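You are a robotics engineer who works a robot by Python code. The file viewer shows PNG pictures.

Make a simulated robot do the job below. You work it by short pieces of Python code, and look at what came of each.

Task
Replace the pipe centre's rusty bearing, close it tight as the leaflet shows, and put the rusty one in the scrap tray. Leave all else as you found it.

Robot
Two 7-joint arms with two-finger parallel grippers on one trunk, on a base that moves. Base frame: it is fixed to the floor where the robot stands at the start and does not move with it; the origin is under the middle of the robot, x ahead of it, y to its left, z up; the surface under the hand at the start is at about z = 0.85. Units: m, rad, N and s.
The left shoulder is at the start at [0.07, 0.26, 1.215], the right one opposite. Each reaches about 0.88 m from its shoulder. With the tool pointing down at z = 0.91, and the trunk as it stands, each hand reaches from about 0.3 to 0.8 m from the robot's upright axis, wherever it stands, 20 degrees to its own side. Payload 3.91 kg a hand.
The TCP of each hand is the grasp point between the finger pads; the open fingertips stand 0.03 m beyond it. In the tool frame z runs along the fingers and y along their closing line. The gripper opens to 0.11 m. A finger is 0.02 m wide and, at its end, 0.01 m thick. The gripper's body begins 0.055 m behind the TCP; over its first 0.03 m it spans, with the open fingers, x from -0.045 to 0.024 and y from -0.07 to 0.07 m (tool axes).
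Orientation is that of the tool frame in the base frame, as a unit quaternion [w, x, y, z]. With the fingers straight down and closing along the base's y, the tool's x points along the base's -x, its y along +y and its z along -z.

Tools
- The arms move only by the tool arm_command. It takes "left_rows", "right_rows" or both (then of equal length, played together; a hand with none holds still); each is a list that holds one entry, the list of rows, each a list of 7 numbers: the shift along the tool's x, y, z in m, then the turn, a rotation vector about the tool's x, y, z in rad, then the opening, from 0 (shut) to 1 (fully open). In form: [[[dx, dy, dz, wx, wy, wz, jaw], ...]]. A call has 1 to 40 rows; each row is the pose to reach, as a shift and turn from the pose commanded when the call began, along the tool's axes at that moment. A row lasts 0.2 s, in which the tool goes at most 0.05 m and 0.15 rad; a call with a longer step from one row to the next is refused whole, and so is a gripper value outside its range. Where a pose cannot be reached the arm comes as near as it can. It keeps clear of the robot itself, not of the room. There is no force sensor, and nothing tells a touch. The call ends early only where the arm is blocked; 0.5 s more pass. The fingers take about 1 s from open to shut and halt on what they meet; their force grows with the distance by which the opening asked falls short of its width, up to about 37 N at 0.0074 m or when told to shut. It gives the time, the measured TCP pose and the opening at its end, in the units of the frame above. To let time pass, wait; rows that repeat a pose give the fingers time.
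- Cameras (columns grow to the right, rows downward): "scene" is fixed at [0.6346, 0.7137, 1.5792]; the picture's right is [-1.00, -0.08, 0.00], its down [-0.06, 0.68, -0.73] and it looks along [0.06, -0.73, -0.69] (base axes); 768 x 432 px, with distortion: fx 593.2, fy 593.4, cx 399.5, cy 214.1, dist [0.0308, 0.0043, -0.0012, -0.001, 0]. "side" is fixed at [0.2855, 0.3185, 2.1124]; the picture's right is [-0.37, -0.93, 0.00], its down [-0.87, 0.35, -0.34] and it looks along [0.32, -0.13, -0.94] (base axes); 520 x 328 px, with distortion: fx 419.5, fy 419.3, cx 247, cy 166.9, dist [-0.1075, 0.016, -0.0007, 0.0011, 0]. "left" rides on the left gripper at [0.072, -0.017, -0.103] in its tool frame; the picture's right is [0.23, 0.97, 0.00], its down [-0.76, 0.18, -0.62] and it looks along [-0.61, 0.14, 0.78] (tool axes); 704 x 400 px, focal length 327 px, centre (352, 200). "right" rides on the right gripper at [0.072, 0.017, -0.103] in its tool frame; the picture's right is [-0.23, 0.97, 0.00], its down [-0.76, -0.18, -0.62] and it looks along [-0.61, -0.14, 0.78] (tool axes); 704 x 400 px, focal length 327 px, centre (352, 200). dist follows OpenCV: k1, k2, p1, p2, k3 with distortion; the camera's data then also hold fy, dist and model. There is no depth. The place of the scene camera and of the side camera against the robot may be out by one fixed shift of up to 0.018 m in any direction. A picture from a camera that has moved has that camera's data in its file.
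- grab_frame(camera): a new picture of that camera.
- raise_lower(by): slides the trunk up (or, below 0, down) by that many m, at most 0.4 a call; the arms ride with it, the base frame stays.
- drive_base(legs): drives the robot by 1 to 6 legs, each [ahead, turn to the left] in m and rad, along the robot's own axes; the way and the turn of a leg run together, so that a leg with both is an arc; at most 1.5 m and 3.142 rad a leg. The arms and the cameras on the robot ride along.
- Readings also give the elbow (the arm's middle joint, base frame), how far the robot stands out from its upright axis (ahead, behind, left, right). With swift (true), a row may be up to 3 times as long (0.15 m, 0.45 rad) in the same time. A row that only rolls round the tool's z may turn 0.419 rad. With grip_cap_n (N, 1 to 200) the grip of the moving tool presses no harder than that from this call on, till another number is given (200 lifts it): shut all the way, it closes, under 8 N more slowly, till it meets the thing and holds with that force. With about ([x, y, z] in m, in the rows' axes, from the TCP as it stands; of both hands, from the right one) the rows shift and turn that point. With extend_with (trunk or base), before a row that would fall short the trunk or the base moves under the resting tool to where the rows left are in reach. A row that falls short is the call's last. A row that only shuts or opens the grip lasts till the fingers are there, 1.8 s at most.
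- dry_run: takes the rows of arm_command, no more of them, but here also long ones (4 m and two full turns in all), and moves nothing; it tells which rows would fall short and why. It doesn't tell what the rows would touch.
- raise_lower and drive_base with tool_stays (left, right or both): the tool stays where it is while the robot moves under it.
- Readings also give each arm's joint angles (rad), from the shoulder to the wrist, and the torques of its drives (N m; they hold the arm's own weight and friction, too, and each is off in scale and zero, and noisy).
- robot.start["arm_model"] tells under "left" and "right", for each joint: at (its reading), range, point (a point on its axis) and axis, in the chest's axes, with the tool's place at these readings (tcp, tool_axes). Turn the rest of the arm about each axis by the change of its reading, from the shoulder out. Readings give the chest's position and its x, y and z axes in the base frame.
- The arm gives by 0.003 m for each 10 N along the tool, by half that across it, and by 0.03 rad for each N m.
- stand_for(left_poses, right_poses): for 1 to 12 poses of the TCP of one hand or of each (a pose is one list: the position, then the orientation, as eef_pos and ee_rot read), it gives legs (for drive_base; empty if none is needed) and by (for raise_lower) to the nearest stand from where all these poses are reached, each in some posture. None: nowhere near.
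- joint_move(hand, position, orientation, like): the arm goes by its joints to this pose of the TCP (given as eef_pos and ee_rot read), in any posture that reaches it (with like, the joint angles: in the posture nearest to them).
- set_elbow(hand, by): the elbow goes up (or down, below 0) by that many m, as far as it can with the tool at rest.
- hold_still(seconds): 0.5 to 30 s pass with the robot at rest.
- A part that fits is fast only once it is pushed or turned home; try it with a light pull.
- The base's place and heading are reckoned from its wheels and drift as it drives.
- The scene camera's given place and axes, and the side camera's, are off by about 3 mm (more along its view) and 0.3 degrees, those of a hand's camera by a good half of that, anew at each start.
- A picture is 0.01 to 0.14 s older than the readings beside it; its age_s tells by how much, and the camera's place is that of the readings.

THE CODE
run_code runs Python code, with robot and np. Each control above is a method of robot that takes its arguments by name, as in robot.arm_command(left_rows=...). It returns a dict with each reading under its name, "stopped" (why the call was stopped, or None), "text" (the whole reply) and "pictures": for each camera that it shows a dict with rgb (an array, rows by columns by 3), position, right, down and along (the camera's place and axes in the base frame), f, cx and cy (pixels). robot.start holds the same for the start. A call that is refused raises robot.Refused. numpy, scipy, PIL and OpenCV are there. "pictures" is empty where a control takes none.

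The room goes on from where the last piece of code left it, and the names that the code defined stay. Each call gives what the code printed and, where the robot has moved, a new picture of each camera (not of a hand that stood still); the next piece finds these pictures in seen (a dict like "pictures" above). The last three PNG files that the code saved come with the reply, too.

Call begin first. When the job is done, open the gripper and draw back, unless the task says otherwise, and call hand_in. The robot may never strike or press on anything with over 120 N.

Request:
begin()

```text
The code runs in /workdir/runs/start0.
t: 0.0
left_eef_pos: [0.5696, 0.2759, 1.1697]
left_ee_rot: [0.0, 0.0, 1.0, 0.0]
left_gripper_width: 0.1101
left_joint angles: [2.25, 0.44, -2.105, 1.44, -1.459, 0.627, 2.44]
left_joint torques: [19.07, -2.39, 8.4, -2.72, 0.01, -0.34, 0.02]
left_elbow: [0.3536, 0.3942, 1.4235]
right_eef_pos: [0.3766, -0.0954, 1.109]
right_ee_rot: [0.0, -0.001, 1.0, -0.001]
right_gripper_width: 0.1101
right_joint angles: [2.014, 0.279, -1.482, 2.238, -1.459, 0.463, -2.707]
right_joint torques: [20.95, -0.58, 7.03, -4.26, -0.07, -0.19, -0.41]
right_elbow: [0.4037, -0.3338, 1.3762]
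trunk travel left (down, up): [-0.725, 0.215]
robot x, y, heading: [-0.0004, 0.0006, -0.009]
stands out: [0.624, 0.284, 0.48, 0.403]
chest position: [0.0003, 0.0004, 1.2145]
chest axes: [[1.0, 0.0, -0.0002], [0.0, 1.0, -0.0001], [0.0002, 0.0001, 1.0]]
at 0 s; pictures: scene, right, left, side
```

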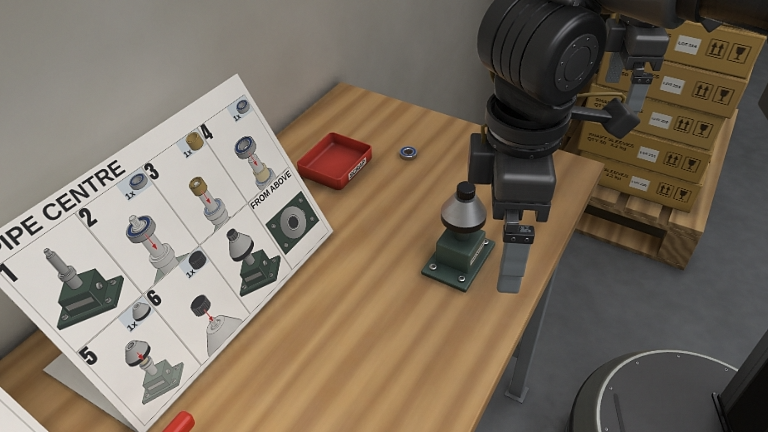

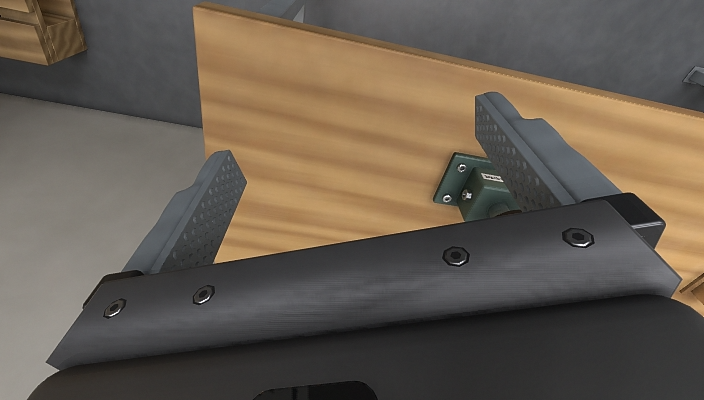

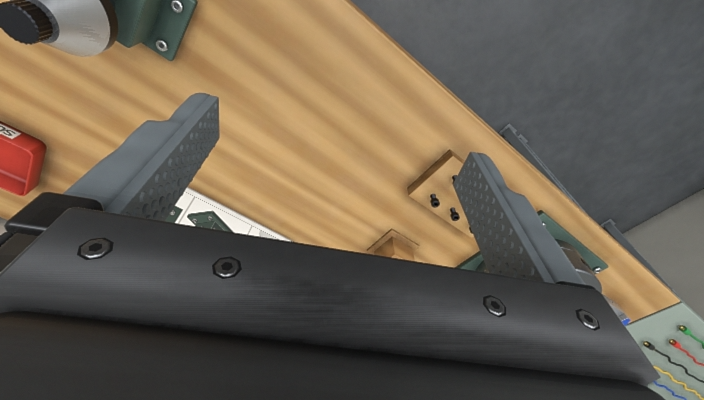

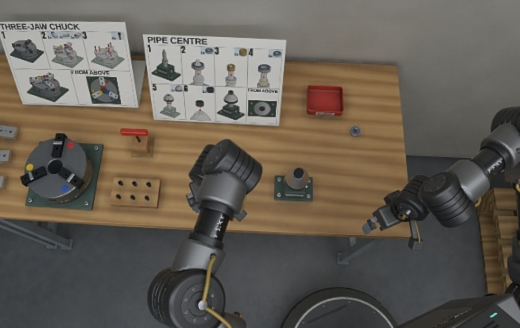

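```python
from PIL import Image
import cv2
print(robot.start.keys())
for k,p in robot.start['pictures'].items():
    print(k,{a:(b if a!='rgb' else b.shape) for a,b in p.items()})
def crop(p,box,s,name):
    im=Image.fromarray(p['rgb']).crop(box)
    im=im.resize((int(im.width*s),int(im.height*s)),Image.LANCZOS); im.save(name)
P=robot.start['pictures']
crop(P['scene'],(0,60,350,432),3.2,'a.png')
crop(P['side'],(130,20,400,220),5,'b.png')
crop(P['scene'],(280,110,560,310),5,'c.png')
print(robot.start['arm_model'])
```

```text
dict_keys(['stopped', 'text', 't', 'left_eef_pos', 'left_ee_rot', 'left_gripper_width', 'left_joint angles', 'left_joint torques', 'left_elbow', 'right_eef_pos', 'right_ee_rot', 'right_gripper_width', 'right_joint angles', 'right_joint torques', 'right_elbow', 'trunk travel left (down, up)', 'robot x, y, heading', 'stands out', 'chest position', 'chest axes', 'pictures', 'arm_model'])
scene {'position': array([0.6346, 0.7137, 1.5792]), 'right': array([-0.9967, -0.0816,  0.    ]), 'down': array([-0.0559,  0.6831, -0.7282]), 'along': array([ 0.0594, -0.7258, -0.6853]), 'f': 593.2, 'cx': 399.5, 'cy': 214.1, 'fy': 593.4, 'dist': array([ 0.0308,  0.0043, -0.0012, -0.001 ,  0.    ]), 'model': 'radial', 'age_s': 0.08, 'rgb': (432, 768, 3)}
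right {'position': array([ 0.3033, -0.0765,  1.2102]), 'right': array([ 0.2295,  0.9734, -0.    ]), 'down': array([ 0.7607, -0.1793,  0.6238]), 'along': array([ 0.6072, -0.1432, -0.7816]), 'f': 326.7, 'cx': 352.0, 'cy': 200.0, 'age_s': 0.024, 'rgb': (400, 704, 3)}
left {'position': array([0.498, 0.259, 1.272]), 'right': array([-2.271e-01,  9.739e-01, -5.000e-04]), 'down': array([0.762 , 0.178 , 0.6226]), 'along': array([ 0.6064,  0.141 , -0.7825]), 'f': 326.7, 'cx': 352.0, 'cy': 200.0, 'age_s': 0.039, 'rgb': (400, 704, 3)}
side {'position': array([0.2855, 0.3185, 2.1124]), 'right': array([-0.3734, -0.9277,  0.    ]), 'down': array([-0.871 ,  0.3506, -0.3441]), 'along': array([ 0.3192, -0.1285, -0.9389]), 'f': 419.5, 'cx': 247.0, 'cy': 166.9, 'fy': 419.3, 'dist': array([-0.1075,  0.016 , -0.0007,  0.0011,  0.    ]), 'model': 'radial', 'age_s': 0.045, 'rgb': (328, 520, 3)}
{'left': {'at': [2.2506, 0.43965, -2.10434, 1.44007, -1.45997, 0.62605, 2.43945], 'range': [[-1.15192, 2.96706], [-0.40143, 2.56563], [-2.56563, 2.56563], [0.03491, 2.51327], [-1.46608, 1.46608], [-2.00713, 2.00713], [-3.00197, 3.00197]], 'point': [[0.0698, 0.1877, 0.0001], [0.0698, 0.2601, 0.0001], [0.1497, 0.3084, 0.0647], [0.3548, 0.397, 0.2103], [0.5344, 0.2468, 0.2077], [0.5691, 0.2762, 0.1448], [0.5691, 0.2761, 0.0898]], 'axis': [[0.0, -1.0, -0.0001], [-0.6287, 0.0, 0.7776], [-0.7036, -0.4257, -0.569], [0.373, 0.4603, -0.8056], [-0.6188, -0.5236, -0.5856], [-0.6458, 0.7635, -0.0002], [0.0002, 0.0004, 1.0]], 'slides': [False, False, False, False, False, False, False], 'tcp': [0.5691, 0.2761, -0.0452], 'tool_axes': [[-1.0, 0.0001, 0.0002], [0.0001, 1.0, -0.0004], [-0.0002, -0.0004, -1.0]]}, 'right': {'at': [2.01376, 0.27943, -1.48091, 2.23838, -1.45997, 0.46286, -2.70735], 'range': [[-1.15192, 2.96706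], [-0.40143, 2.56563], [-2.56563, 2.56563], [0.03491, 2.51327], [-1.46608, 1.46608], [-2.00713, 2.00713], [-3.00197, 3.00197]], 'point': [[0.0698, -0.1879, 0.0001], [0.0698, -0.2602, 0.0001], [0.1684, -0.2915, 0.0469], [0.4049, -0.3349, 0.1622], [0.3435, -0.1091, 0.1531], [0.3749, -0.0946, 0.0837], [0.3749, -0.0946, 0.0287]], 'axis': [[0.0, -1.0, -0.0001], [0.4288, 0.0001, -0.9034], [0.8684, -0.2758, 0.4122], [-0.4494, -0.0863, 0.8891], [0.8117, 0.3761, 0.4468], [-0.4204, 0.9074, 0.0], [0.0003, 0.0001, -1.0]], 'slides': [False, False, False, False, False, False, False], 'tcp': [0.375, -0.0945, -0.1063], 'tool_axes': [[-1.0, 0.0004, -0.0003], [0.0004, 1.0, 0.0001], [0.0003, 0.0001, -1.0]]}}
at 0 s; pictures: a.png, b.png, c.png
```

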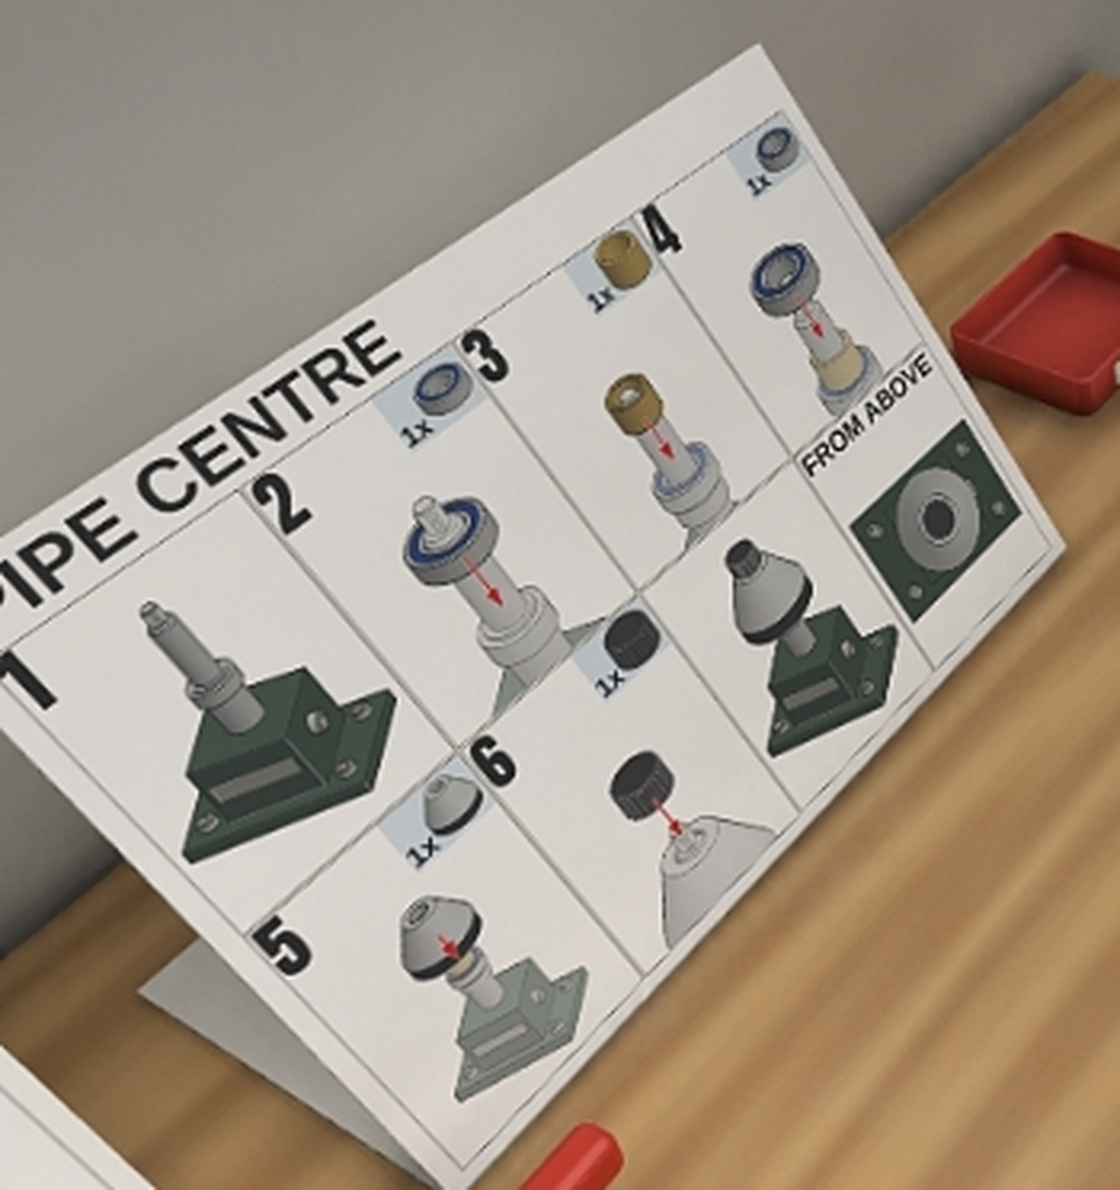

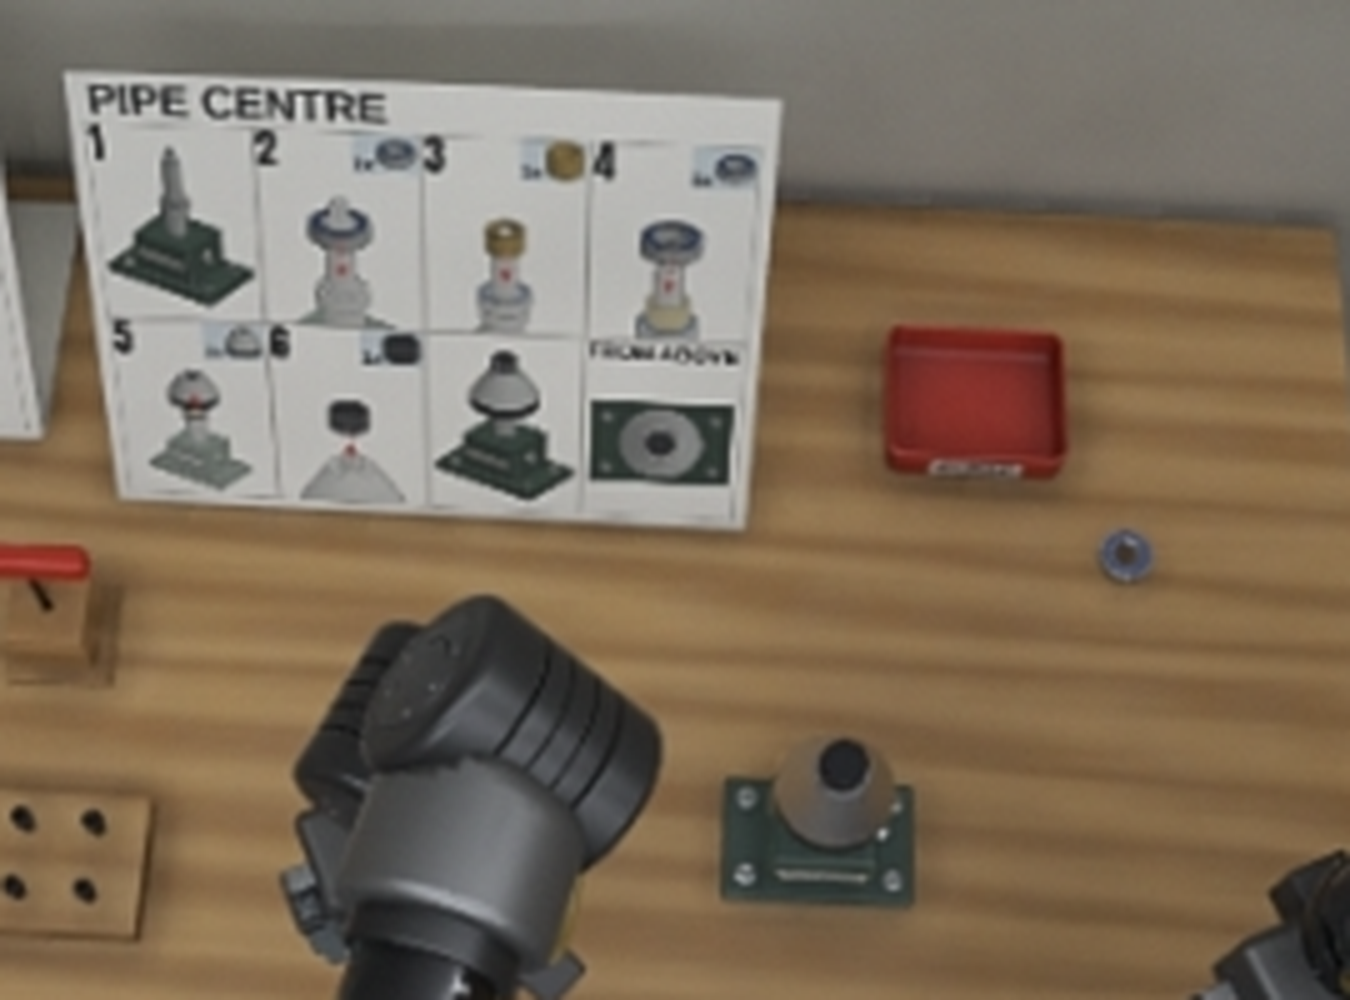

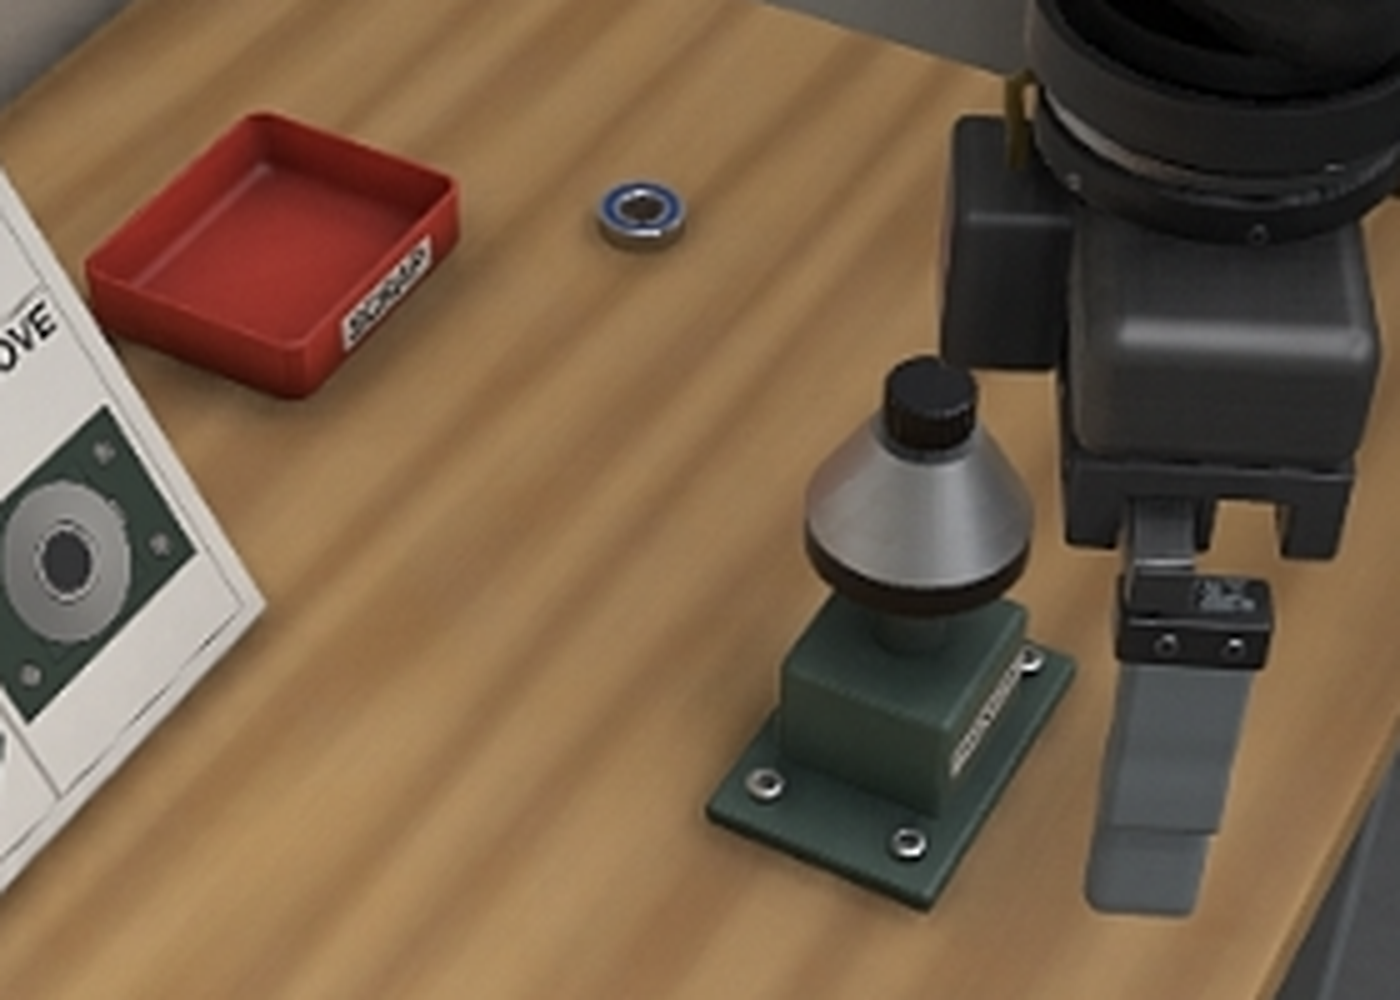

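```python
from scipy.spatial.transform import Rotation as Rot
from scipy.optimize import least_squares
np.set_printoptions(precision=4,suppress=True)
def camR(p): return np.array([p['right'],p['down'],p['along']])
def ray(p,u,v):
    if 'dist' in p and p['dist'] is not None:
        K=np.array([[p['f'],0,p['cx']],[0,p.get('fy',p['f']),p['cy']],[0,0,1]])
        x,y=cv2.undistortPoints(np.array([[[u,v]]],float),K,np.array(p['dist'],float))[0,0]
    else: x,y=(u-p['cx'])/p['f'],(v-p['cy'])/p['f']
    d=camR(p).T@np.array([x,y,1.]); return np.array(p['position']),d/np.linalg.norm(d)
def proj(p,X):
    X=np.atleast_2d(X).astype(float); c=(X-p['position'])@camR(p).T
    x=c[:,0]/c[:,2]; y=c[:,1]/c[:,2]
    if 'dist' in p and p['dist'] is not None:
        k1,k2,p1,p2,k3=p['dist']; r=x*x+y*y; s=1+k1*r+k2*r*r+k3*r**3
        x,y=x*s+2*p1*x*y+p2*(r+2*x*x), y*s+p1*(r+2*y*y)+2*p2*x*y
    return np.c_[p['f']*x+p['cx'],p.get('fy',p['f'])*y+p['cy']]
def onz(p,u,v,z):
    o,d=ray(p,u,v); return o+d*(z-o[2])/d[2]
def tri(obs):
    A=np.zeros((3,3));b=np.zeros(3);rs=[]
    for p,u,v in obs:
        o,d=ray(p,u,v);M=np.eye(3)-np.outer(d,d);A+=M;b+=M@o;rs.append((o,M))
    X=np.linalg.solve(A,b); return X,[round(float(np.linalg.norm(M@(X-o))),4) for o,M in rs]
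sc,sd=P['scene'],P['side']
print('cap top',tri([(sc,280+931/5,110+381/5),(sd,130+843/5,20+764/5)]))
print('new bearing',tri([(sc,280+641/5,110+206/5),(sd,130+1127/5,20+554/5)]))
print('bolt FL',tri([(sc,280+908/5,110+843/5),(sd,130+744/5,20+874/5)]))
print('bolt BL',tri([(sc,280+764/5,110+783/5),(sd,130+746/5,20+797/5)]))
print('bolt FR',tri([(sc,280+1029/5,110+659/5),(sd,130+893/5,20+880/5)]))
for u,v in [(890,328),(1062,336),(1066,462),(888,455)]: print('tray',onz(sd,130+u/5,20+v/5,0.88))
for u,v in [(120,497),(745,528)]: print('leaf',onz(sd,130+u/5,20+v/5,0.85))
print('leaf top',tri([(sc,237,74),(sd,130+782/5,20+101/5)]))
for u,v in [(0,218),(412,236),(398,65)]: print('table',onz(sd,u,v,0.85))
```

```text
cap top (array([0.5908, 0.0402, 1.0076]), [0.0001, 0.0001])
new bearing (array([ 0.6951, -0.2331,  0.8592]), [0.0005, 0.0005])
bolt FL (array([0.5877, 0.0903, 0.8583]), [0.0015, 0.0015])
bolt BL (array([0.6341, 0.0688, 0.8582]), [0.001, 0.001])
bolt FR (array([0.5483, 0.0065, 0.86  ]), [0.0022, 0.0022])
tray [ 0.8996 -0.1515  0.88  ]
tray [ 0.851  -0.2581  0.88  ]
tray [ 0.7639 -0.2171  0.88  ]
tray [ 0.8122 -0.1092  0.88  ]
leaf [0.9898 0.3728 0.85  ]
leaf [ 0.8108 -0.0078  0.85  ]
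leaf top (array([ 0.9457, -0.0696,  1.1124]), [0.0009, 0.0009])
table [0.8478 0.9433 0.85  ]
table [ 0.3148 -0.2405  0.85  ]
table [ 0.874  -0.5031  0.85  ]
at 0 s; pictures: none, as the robot has not moved
```

```python
R0=np.diag([-1.,1,-1])
def q2R(q): return Rot.from_quat([q[1],q[2],q[3],q[0]]).as_matrix()
def R2q(R):
    x,y,z,w=Rot.from_matrix(R).as_quat(); return [float(w),float(x),float(y),float(z)]
def ori(yaw=0,pitch=0,roll=0):
    # yaw about base z, pitch: fingers lean forward (deg), roll: about tool z beforehand
    return Rot.from_euler('z',yaw,degrees=True).as_matrix()@Rot.from_euler('y',-pitch,degrees=True).as_matrix()@Rot.from_euler('z',roll,degrees=True).as_matrix()@R0
last=dict(robot.start)
CMD={'left':[np.array([0.5696,0.2762,1.1695]),R0.copy(),1.0],'right':[np.array([0.3755,-0.0944,1.1083]),R0.copy(),1.0]}
LOG=[]
def meas(h,r=None):
    r=r or last; return np.array(r[h+'_eef_pos']),q2R(r[h+'_ee_rot'])
def mkrows(h,wps,step=0.03,astep=0.12):
    p0,Rc,j0=CMD[h]; rows=[]; pa,Ra,ja=p0,Rc,j0
    for wp in wps:
        p,R,j=wp[:3]; p=pa if p is None else np.array(p,float); R=Ra if R is None else R; j=ja if j is None else j
        rv=Rot.from_matrix(Ra.T@R).as_rotvec()
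        n=max(1,int(np.ceil(max(np.linalg.norm(p-pa)/step,np.linalg.norm(rv)/astep)-1e-9)))
        if len(wp)>3: n=max(n,wp[3])
        for i in range(1,n+1):
            t=i/n; pi=pa+(p-pa)*t; Ri=Ra@Rot.from_rotvec(rv*t).as_matrix()
            rows.append((pi,Ri,ja+(j-ja)*t))
        pa,Ra,ja=p,R,j
    return rows
def rel(h,rows):
    p0,Rc,_=CMD[h]
    return [[float(x) for x in list(Rc.T@(p-p0))+list(Rot.from_matrix(Rc.T@R).as_rotvec())+[j]] for p,R,j in rows]
def report(h):
    p,R=meas(h); print(h,'pos',p,'err mm',np.round((p-CMD[h][0])*1000,1),'rot err deg',np.round(Rot.from_matrix(R@CMD[h][1].T).as_rotvec(degrees=True),2),'w',last[h+'_gripper_width'],'q',last[h+'_joint angles'])
def play(h,rows,quiet=False,**kw):
    global last
    for i in range(0,len(rows),40):
        ch=rows[i:i+40]
        r=robot.arm_command(**{h+'_rows':[rel(h,ch)]},**kw); last=r
        CMD[h]=[ch[-1][0].copy(),ch[-1][1].copy(),ch[-1][2]]
        if r['stopped']:
            print('STOPPED',r['stopped'],'\n',r['text']); report(h)
            p,R=meas(h); CMD[h][0]=p; CMD[h][1]=R
            return False
        LOG.append((h,CMD[h][0].copy(),CMD[h][1].copy(),*meas(h)))
    if not quiet: report(h)
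    return True
def go(h,p=None,R=None,j=None,step=0.03,astep=0.12,n=1,**kw):
    return play(h,mkrows(h,[(p,R,j,n)],step,astep),**kw)
def dry(h,wps):
    rows=mkrows(h,wps,step=0.1,astep=0.3)
    r=robot.dry_run(**{h+'_rows':[rel(h,rows)]}); print(r['text']); return r
def grab(c):
    return robot.grab_frame(camera=c)['pictures'][c]
dry('left',[([0.70,0.26,1.15],ori(-24,50),1)])
```

```text
every row is in reach
at 0 s; pictures: scene, side
```

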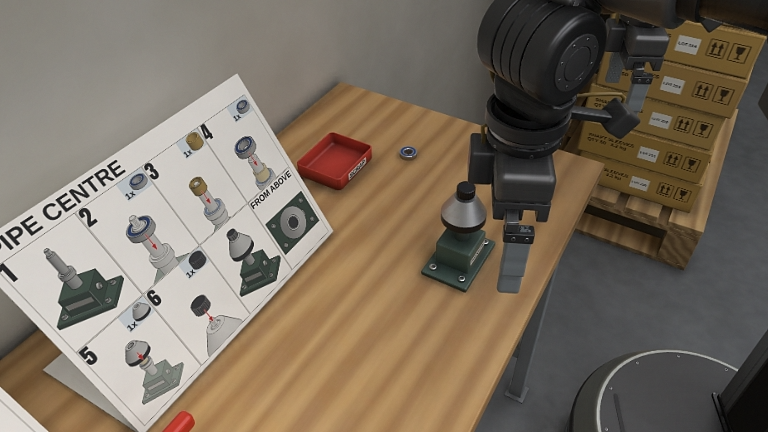

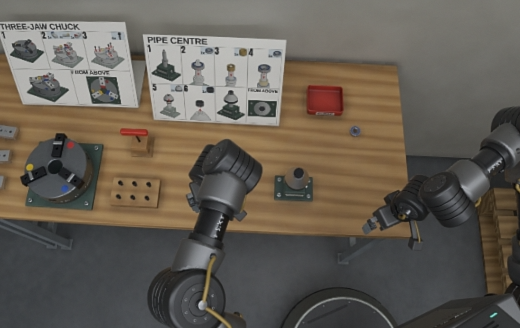

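```python
go('left',[0.76,0.23,1.10],ori(-30,55))
p=grab('left'); im=Image.fromarray(p['rgb']).rotate(180).resize((1760,1000),Image.LANCZOS); im.save('a.png')
```

```text
left pos [0.7598 0.2283 1.1003] err mm [-0.2 -1.7  0.3] rot err deg [-0.09  0.2   0.15] w 0.1101 q [1.871, 0.644, -2.021, 1.435, -0.421, -0.038, 1.936]
at 3 s; pictures: scene, left, side, a.png
```

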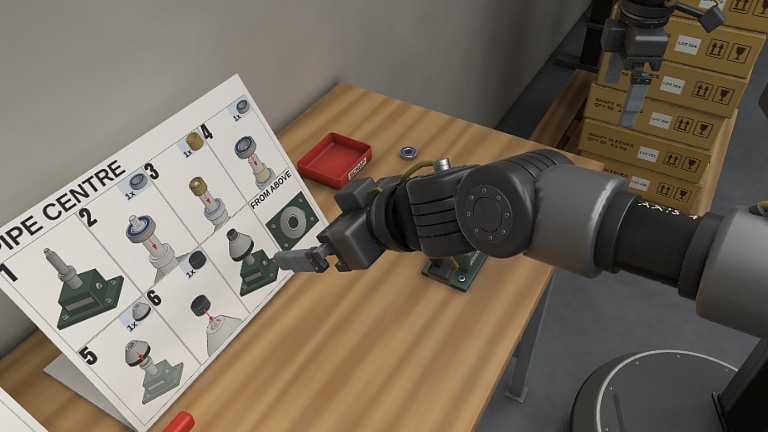

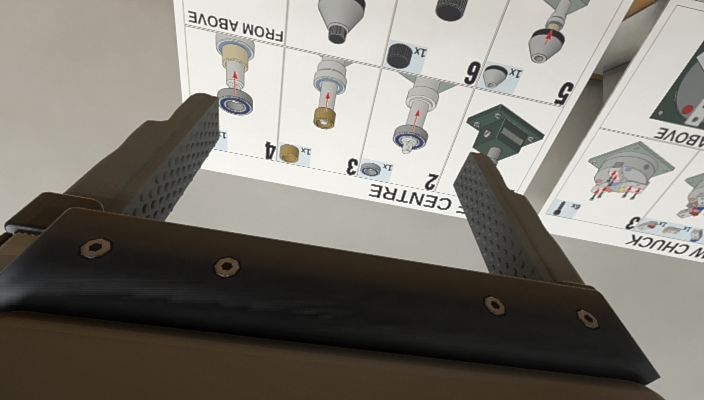

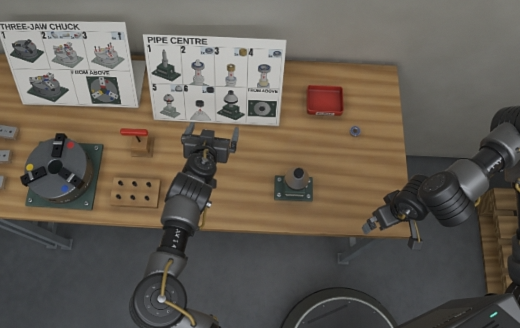

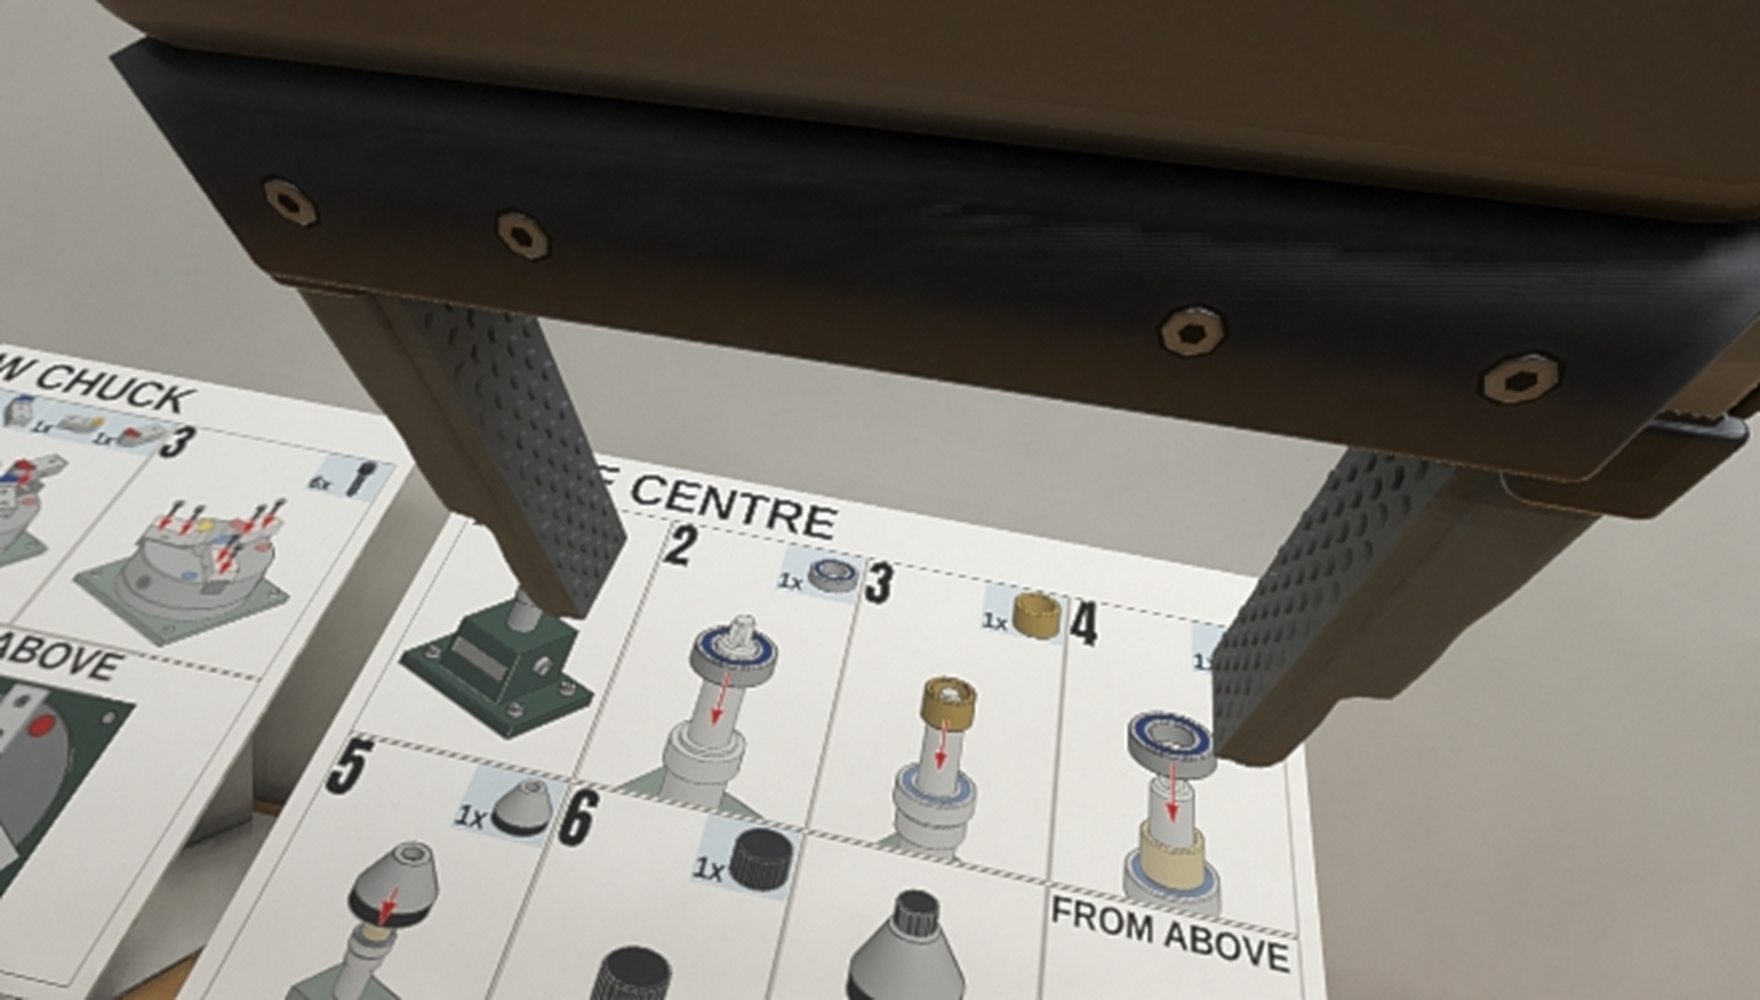

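```python
go('left',[0.77,0.20,1.03],ori(-30,40))
p=grab('left'); im=Image.fromarray(p['rgb'][:270]).rotate(180).resize((1760,675),Image.LANCZOS); im.save('a.png')
```

```text
left pos [0.7699 0.199  1.0295] err mm [-0.1 -1.  -0.5] rot err deg [-0.12  0.2  -0.04] w 0.1101 q [1.824, 0.431, -2.098, 1.203, -0.578, 0.129, 1.99]
at 4 s; pictures: scene, left, side, a.png
```

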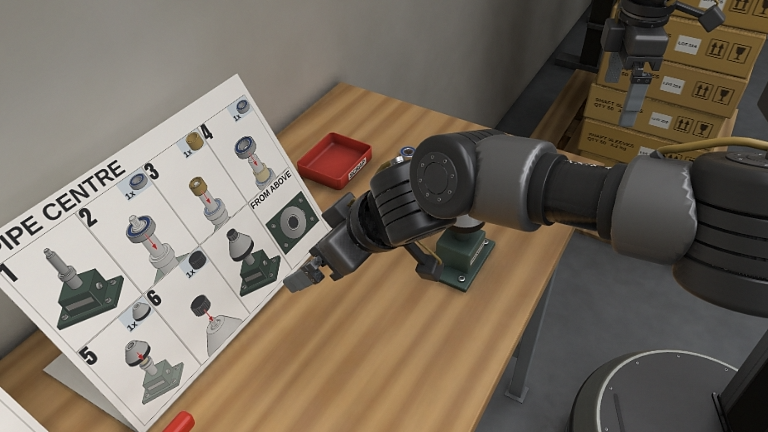

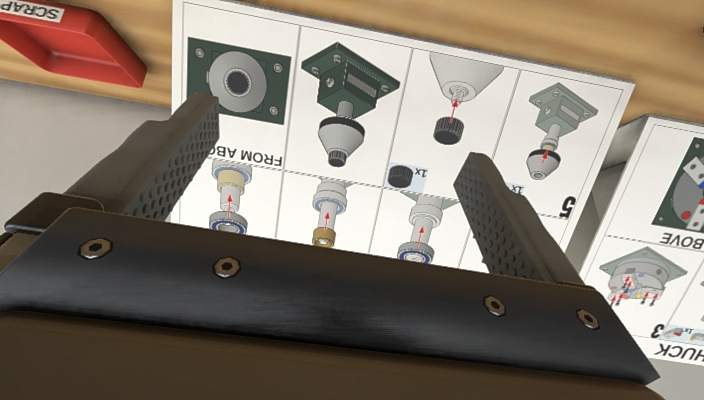

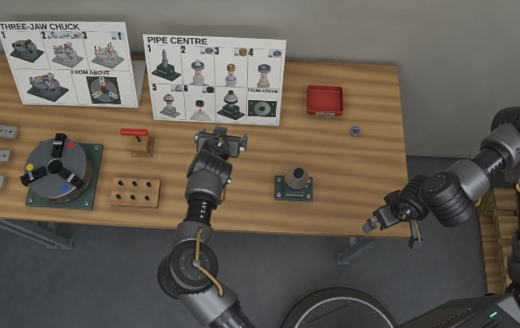

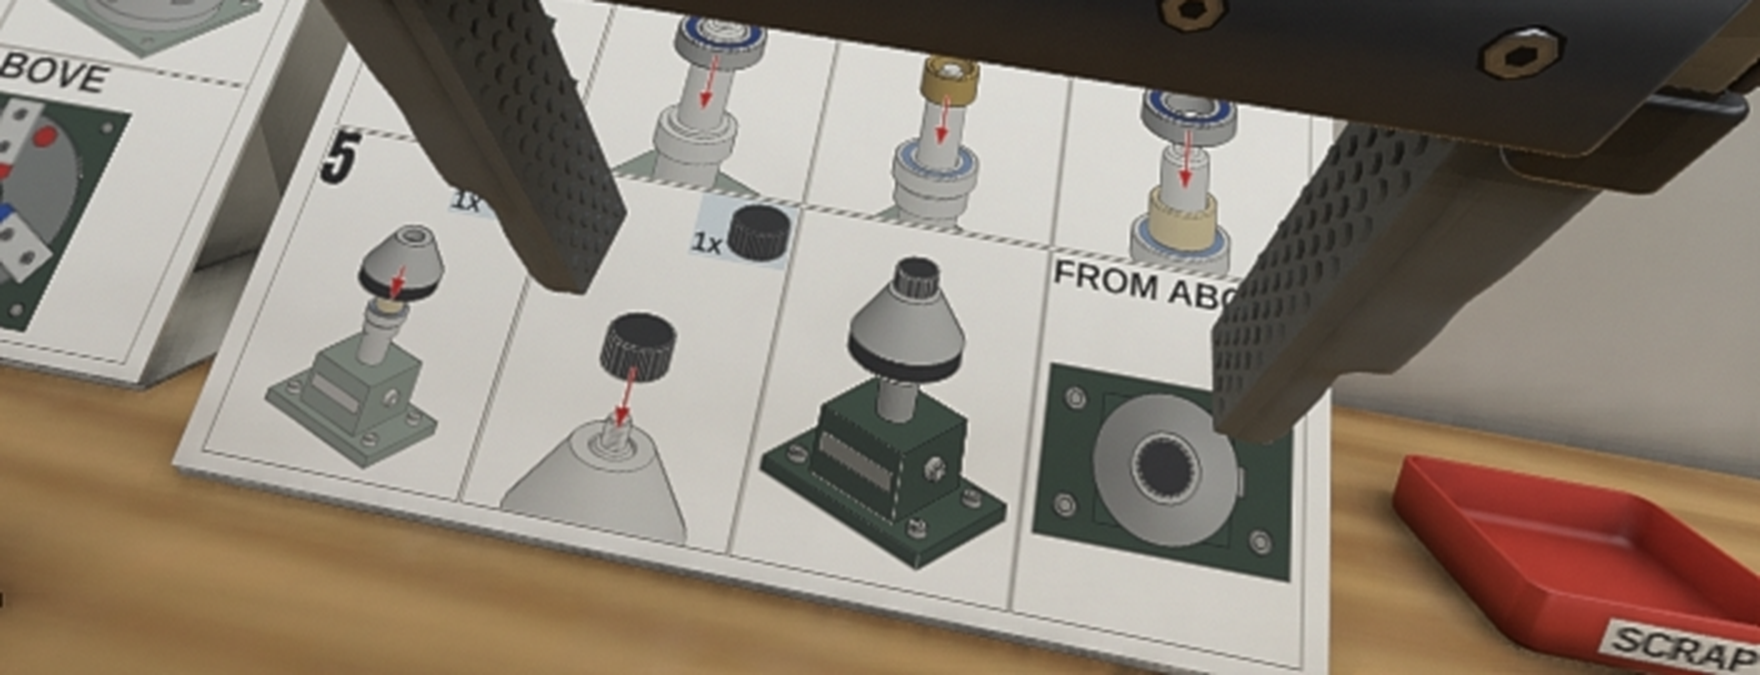

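```python
go('left',[0.68,0.28,1.10],ori(-30,40))
AX=np.array([0.5908,0.0402])
def obs_pose(yaw,d=0.15,z=1.0,pitch=45):
    return [AX[0]-d*np.cos(np.radians(yaw)),AX[1]-d*np.sin(np.radians(yaw)),z],ori(yaw,pitch)
for y in (-55,-70,-90):
    print(y); dry('left',[(*obs_pose(y,0.16,1.04),1)])
dry('right',[([0.59,0.04,1.11],ori(0),1)])
dry('right',[([0.59,0.04,1.11],ori(0),1),([0.59,0.04,1.03],ori(0),1),(None,ori(-90),1),(None,ori(-180),1),(None,ori(-270),1)])
dry('right',[([0.695,-0.233,0.88],ori(0),1)])
dry('right',[([0.82,-0.18,0.89],ori(0),1)])
dry('right',[([0.82,-0.18,0.89],ori(0,25),1)])
```

```text
left pos [0.6786 0.2791 1.0998] err mm [-1.4 -0.9 -0.2] rot err deg [-0.15  0.09 -0.03] w 0.1101 q [2.047, 0.752, -2.089, 1.632, -0.707, 0.07, 2.009]
-55
every row is in reach
-70
every row is in reach
-90
every row is in reach
right hand would fall short: row 3 (row 3: the arm would meet the robot's body; short by 0.005 m and 0.0 rad; another posture of the arm reaches the last pose; with extend_with the robot looks for a place from which the rows are in reach)
right hand would fall short: row 3, 17, 18, 19, 20, 21, 22 (row 3: the arm would meet the robot's body; short by 0.005 m and 0.0 rad; another posture of the arm reaches the last pose; with extend_with the robot looks for a place from which the rows are in reach)
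right hand would fall short: row 2, 3, 4, 5 (row 2: joint 3, 7 at its end (1 is at the shoulder); short by 0.012 m and 0.0 rad; another posture of the arm reaches the last pose; with extend_with the robot looks for a place from which the rows are in reach)
right hand would fall short: row 2, 3, 4, 5, 6 (row 2: joint 3, 7 at its end (1 is at the shoulder); short by 0.005 m and 0.0 rad; no clear posture reaches the last pose from here; it does with the base 0.2 m ahead and 0.0 to the left; with extend_with the robot looks for a place from which the rows are in reach)
right hand would fall short: row 3, 4, 5, 6 (row 3: joint 3, 7 at its end (1 is at the shoulder); short by 0.063 m and 0.052 rad; another posture of the arm reaches the last pose; with extend_with the robot looks for a place from which the rows are in reach)
at 5 s; pictures: scene, left, side
```

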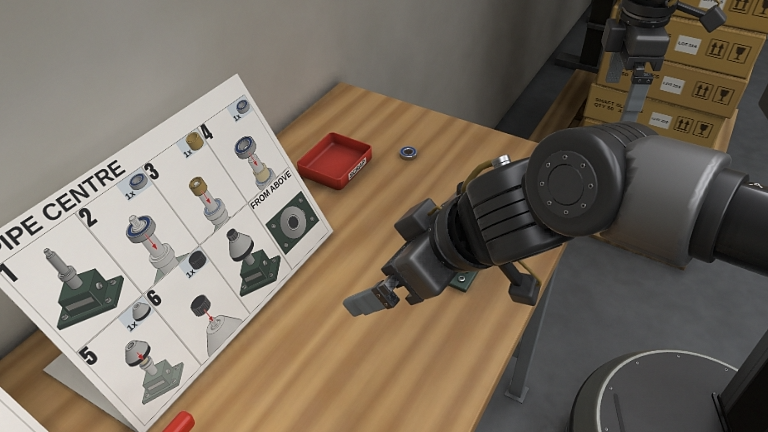

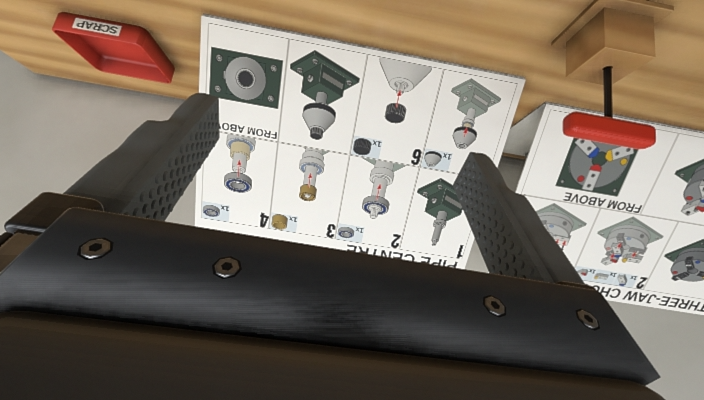

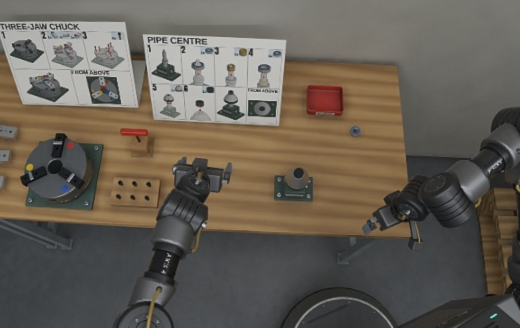

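```python
AM=robot.start['arm_model']
def fk(h,q,chest=None,allp=False):
    m=AM[h]; R=np.eye(3); t=np.zeros(3); pts=[]
    chest=np.array(last['chest position']) if chest is None else np.array(chest)
    for i in range(7):
        a=np.array(m['axis'][i]); a/=np.linalg.norm(a); p=np.array(m['point'][i])
        pts.append(R@p+t+chest)
        Ri=Rot.from_rotvec(a*(q[i]-m['at'][i])).as_matrix()
        t=R@(p-Ri@p)+t; R=R@Ri
    out=(R@np.array(m['tcp'])+t+chest, R@np.array(m['tool_axes']).T)
    return out+(np.array(pts),) if allp else out
def ik(h,p,R,q0,chest=None):
    rg=np.array(AM[h]['range']); q0=np.clip(q0,rg[:,0]+0.011,rg[:,1]-0.011)
    def f(q):
        pp,RR=fk(h,q,chest); return np.r_[(pp-p)*100,Rot.from_matrix(RR@R.T).as_rotvec()*30,(q-q0)*0.02]
    s=least_squares(f,q0,bounds=(rg[:,0]+0.01,rg[:,1]-0.01)); pp,RR=fk(h,s.x,chest)
    return s.x,np.linalg.norm(pp-p),np.linalg.norm(Rot.from_matrix(RR@R.T).as_rotvec())
print(fk('left',last['left_joint angles'])[0],CMD['left'][0])
q0=np.array(last['right_joint angles'])
for dz in (0,0.1):
  for nm,p in [('cap',[0.59,0.04,1.02]),('hi',[0.59,0.04,1.10]),('new',[0.695,-0.233,0.88]),('park',[0.62,-0.12,0.88])]:
    q,e,a=ik('right',np.array(p),ori(-120),q0+np.array([0,0,0,0,0,0,2.]),[0,0,1.2145+dz]); print(dz,nm,q,round(e,4),round(a,4))
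go('left',*obs_pose(-70,0.22,1.08))
```

```text
[0.6784 0.2795 1.0993] [0.68 0.28 1.1 ]
0 cap [ 1.9461 -0.2816 -2.187   1.0062 -1.1236  0.6813 -1.2874] 0.0 0.0
0 hi [ 2.1211 -0.3137 -2.283   0.991  -1.0699  0.9081 -1.2708] 0.0 0.0
0 new [ 1.6613  0.0603 -2.5556  0.753  -0.8384  0.7276 -1.6839] 0.0 0.0
0 park [ 1.676   0.0762 -2.1569  1.1362 -1.0767  0.3299 -1.5058] 0.0 0.0
0.1 cap [ 1.7496 -0.2917 -2.2201  0.9594 -1.0592  0.5289 -1.2839] 0.0 0.0
0.1 hi [ 1.9054 -0.2792 -2.182   1.0043 -1.1187  0.64   -1.2863] 0.0 0.0
0.1 new [ 1.3646 -0.0344 -2.5556  0.3364 -0.8557  0.7675 -1.831 ] 0.0046 0.0125
0.1 park [ 1.4985 -0.0009 -2.2906  0.9478 -0.9159  0.331  -1.5287] 0.0 0.0
left pos [0.515  0.2467 1.0815] err mm [-0.6 -0.2  1.5] rot err deg [-0.06 -0.07 -0.15] w 0.1101 q [2.089, 1.044, -2.11, 2.04, -0.581, 0.328, 1.506]
at 7 s; pictures: scene, left, side
```

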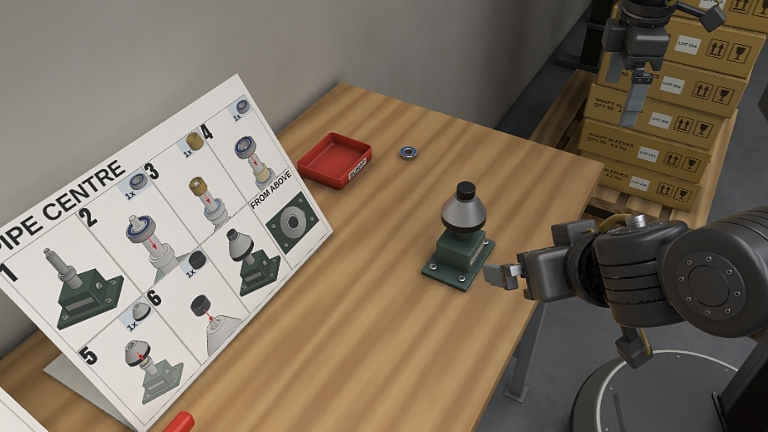

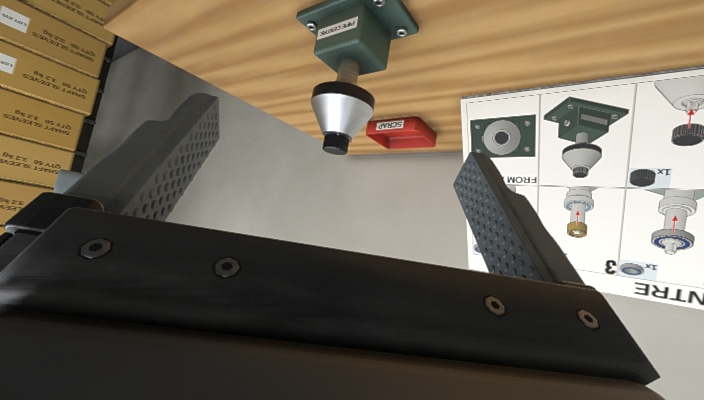

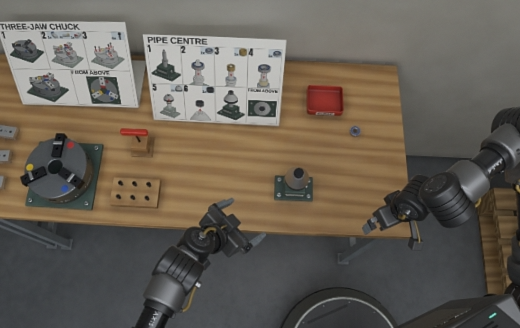

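```python
pre=[([0.45,-0.12,1.11],ori(-90),1)]
dry('right',pre+[([0.59,0.04,1.07],ori(-90),1)])
dry('right',pre+[([0.59,0.04,1.07],ori(-90),1),([0.59,0.04,1.03],ori(-90),1),(None,ori(-180),1),(None,ori(-270),1),(None,ori(-350),1)])
dry('right',pre+[([0.59,0.04,1.07],ori(-90),1),([0.59,0.04,0.96],ori(-90),1)])
dry('right',pre+[([0.695,-0.233,0.95],ori(-90),1),([0.695,-0.233,0.88],ori(-90),1)])
dry('right',pre+[([0.695,-0.233,0.95],ori(-90),1),([0.82,-0.18,0.89],ori(0,25,-90),1)])
print(onz(sc,515,397,0))
```

```text
every row is in reach
right hand would fall short: row 17, 18, 19, 20, 21, 22, 23, 24, 25, 26, 27 (row 17: joint 3, 7 at its end (1 is at the shoulder); short by 0.002 m and 2.81 rad; another posture of the arm reaches the last pose; with extend_with the robot looks for a place from which the rows are in reach)
every row is in reach
every row is in reach
right hand would fall short: row 12 (row 12: joint 3 at its end (1 is at the shoulder); short by 0.039 m and 0.105 rad; another posture of the arm reaches the last pose; with extend_with the robot looks for a place from which the rows are in reach)
[ 0.3716 -0.2097  0.    ]
at 7 s; pictures: scene, side
```

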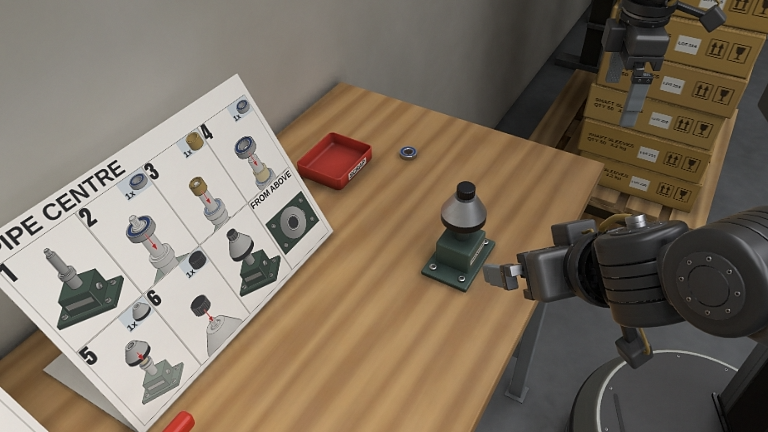

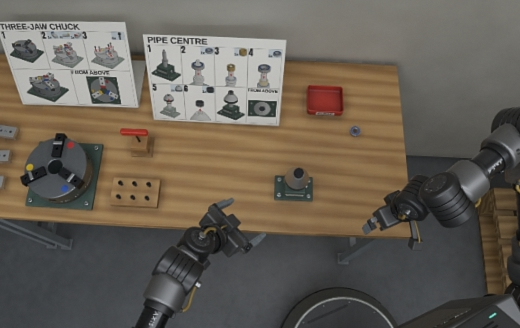

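```python
play('right',mkrows('right',[([0.45,-0.12,1.11],ori(-90),1),([0.59,0.04,1.08],ori(-90),1)]))
```

```text
right pos [0.5902 0.0395 1.0802] err mm [ 0.2 -0.5  0.2] rot err deg [ 0.  0. -0.] w 0.1101 q [2.056, -0.297, -2.197, 0.969, -1.176, 0.808, -1.866]
at 12 s; pictures: scene, right, side
```

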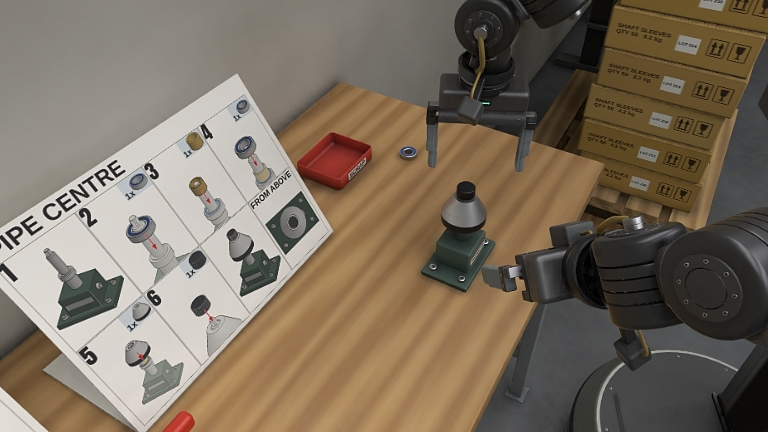

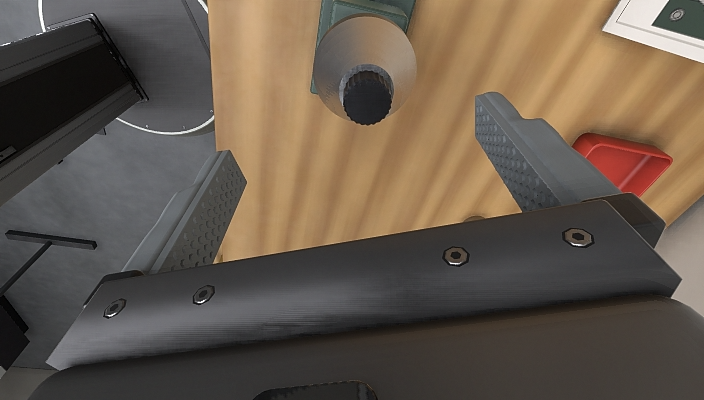

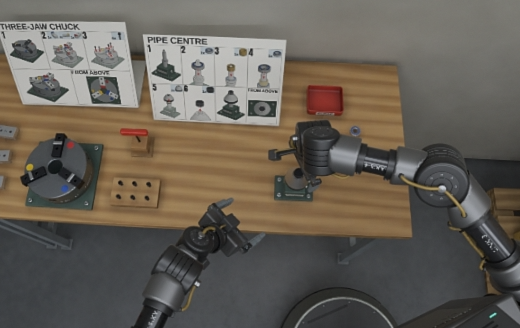

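```python
def shot(h='right'):
    p=dict(grab(h)); p['cmd']=(CMD[h][0].copy(),CMD[h][1].copy()); p['meas']=meas(h); p['q']=list(last[h+'_joint angles']); p['chest']=list(last['chest position']); return p
def tiles(items,name,s=5,cols=2):
    ims=[]
    for p,box in items:
        im=Image.fromarray(p['rgb']).crop(box); ims.append(im.resize((int(im.width*s),int(im.height*s)),Image.BICUBIC))
    w=max(i.width for i in ims);h=max(i.height for i in ims); rows=(len(ims)+cols-1)//cols
    out=Image.new('RGB',(w*cols,h*rows))
    for k,i in enumerate(ims): out.paste(i,((k%cols)*w,(k//cols)*h))
    out.save(name)
S=[shot()]
for y in (-180,-270,-340):
    go('right',None,ori(y)); S.append(shot()); print(last['chest position'])
tiles([(s,(290,0,450,140)) for s in S],'a.png')
for s in S: print(s['position'],s['cmd'][1].T@(s['position']-s['cmd'][0]), s['meas'][1].T@(s['position']-s['meas'][0]),fk('right',s['q'],s['chest'])[0])
```

```text
right pos [0.5909 0.0407 1.0801] err mm [0.9 0.7 0.1] rot err deg [ 0.11  0.11 -0.11] w 0.1101 q [2.018, -0.302, -2.128, 0.904, -1.285, 0.759, -0.375]
[0.0013, 0.0007, 1.2153]
right pos [0.5904 0.0409 1.0801] err mm [0.4 0.9 0.1] rot err deg [-0.16 -0.16 -0.16] w 0.1101 q [2.032, -0.3, -2.15, 0.927, -1.25, 0.775, 1.225]
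[0.001, 0.0009, 1.215]
right pos [0.5904 0.0403 1.0796] err mm [ 0.4  0.3 -0.4] rot err deg [-0.13  0.09 -0.19] w 0.1101 q [2.026, -0.3, -2.143, 0.92, -1.262, 0.77, 2.435]
[0.001, 0.0007, 1.2144]
[0.6068 0.1104 1.1838] [ 0.0704  0.0168 -0.1038] [ 0.0709  0.0166 -0.1036] [0.5906 0.0391 1.0815]
[0.6622 0.0238 1.1838] [ 0.0722  0.0162 -0.1038] [ 0.0711  0.0165 -0.1039] [0.5907 0.0407 1.0809]
[ 0.5723 -0.0327  1.1824] [ 0.0727  0.0177 -0.1024] [ 0.0739  0.0176 -0.1021] [0.5904 0.0409 1.0816]
[0.5156 0.0312 1.1824] [ 0.0729  0.0172 -0.1024] [ 0.0737  0.0166 -0.1027] [0.5903 0.0404 1.0799]
at 21 s; pictures: scene, right, side, a.png
```

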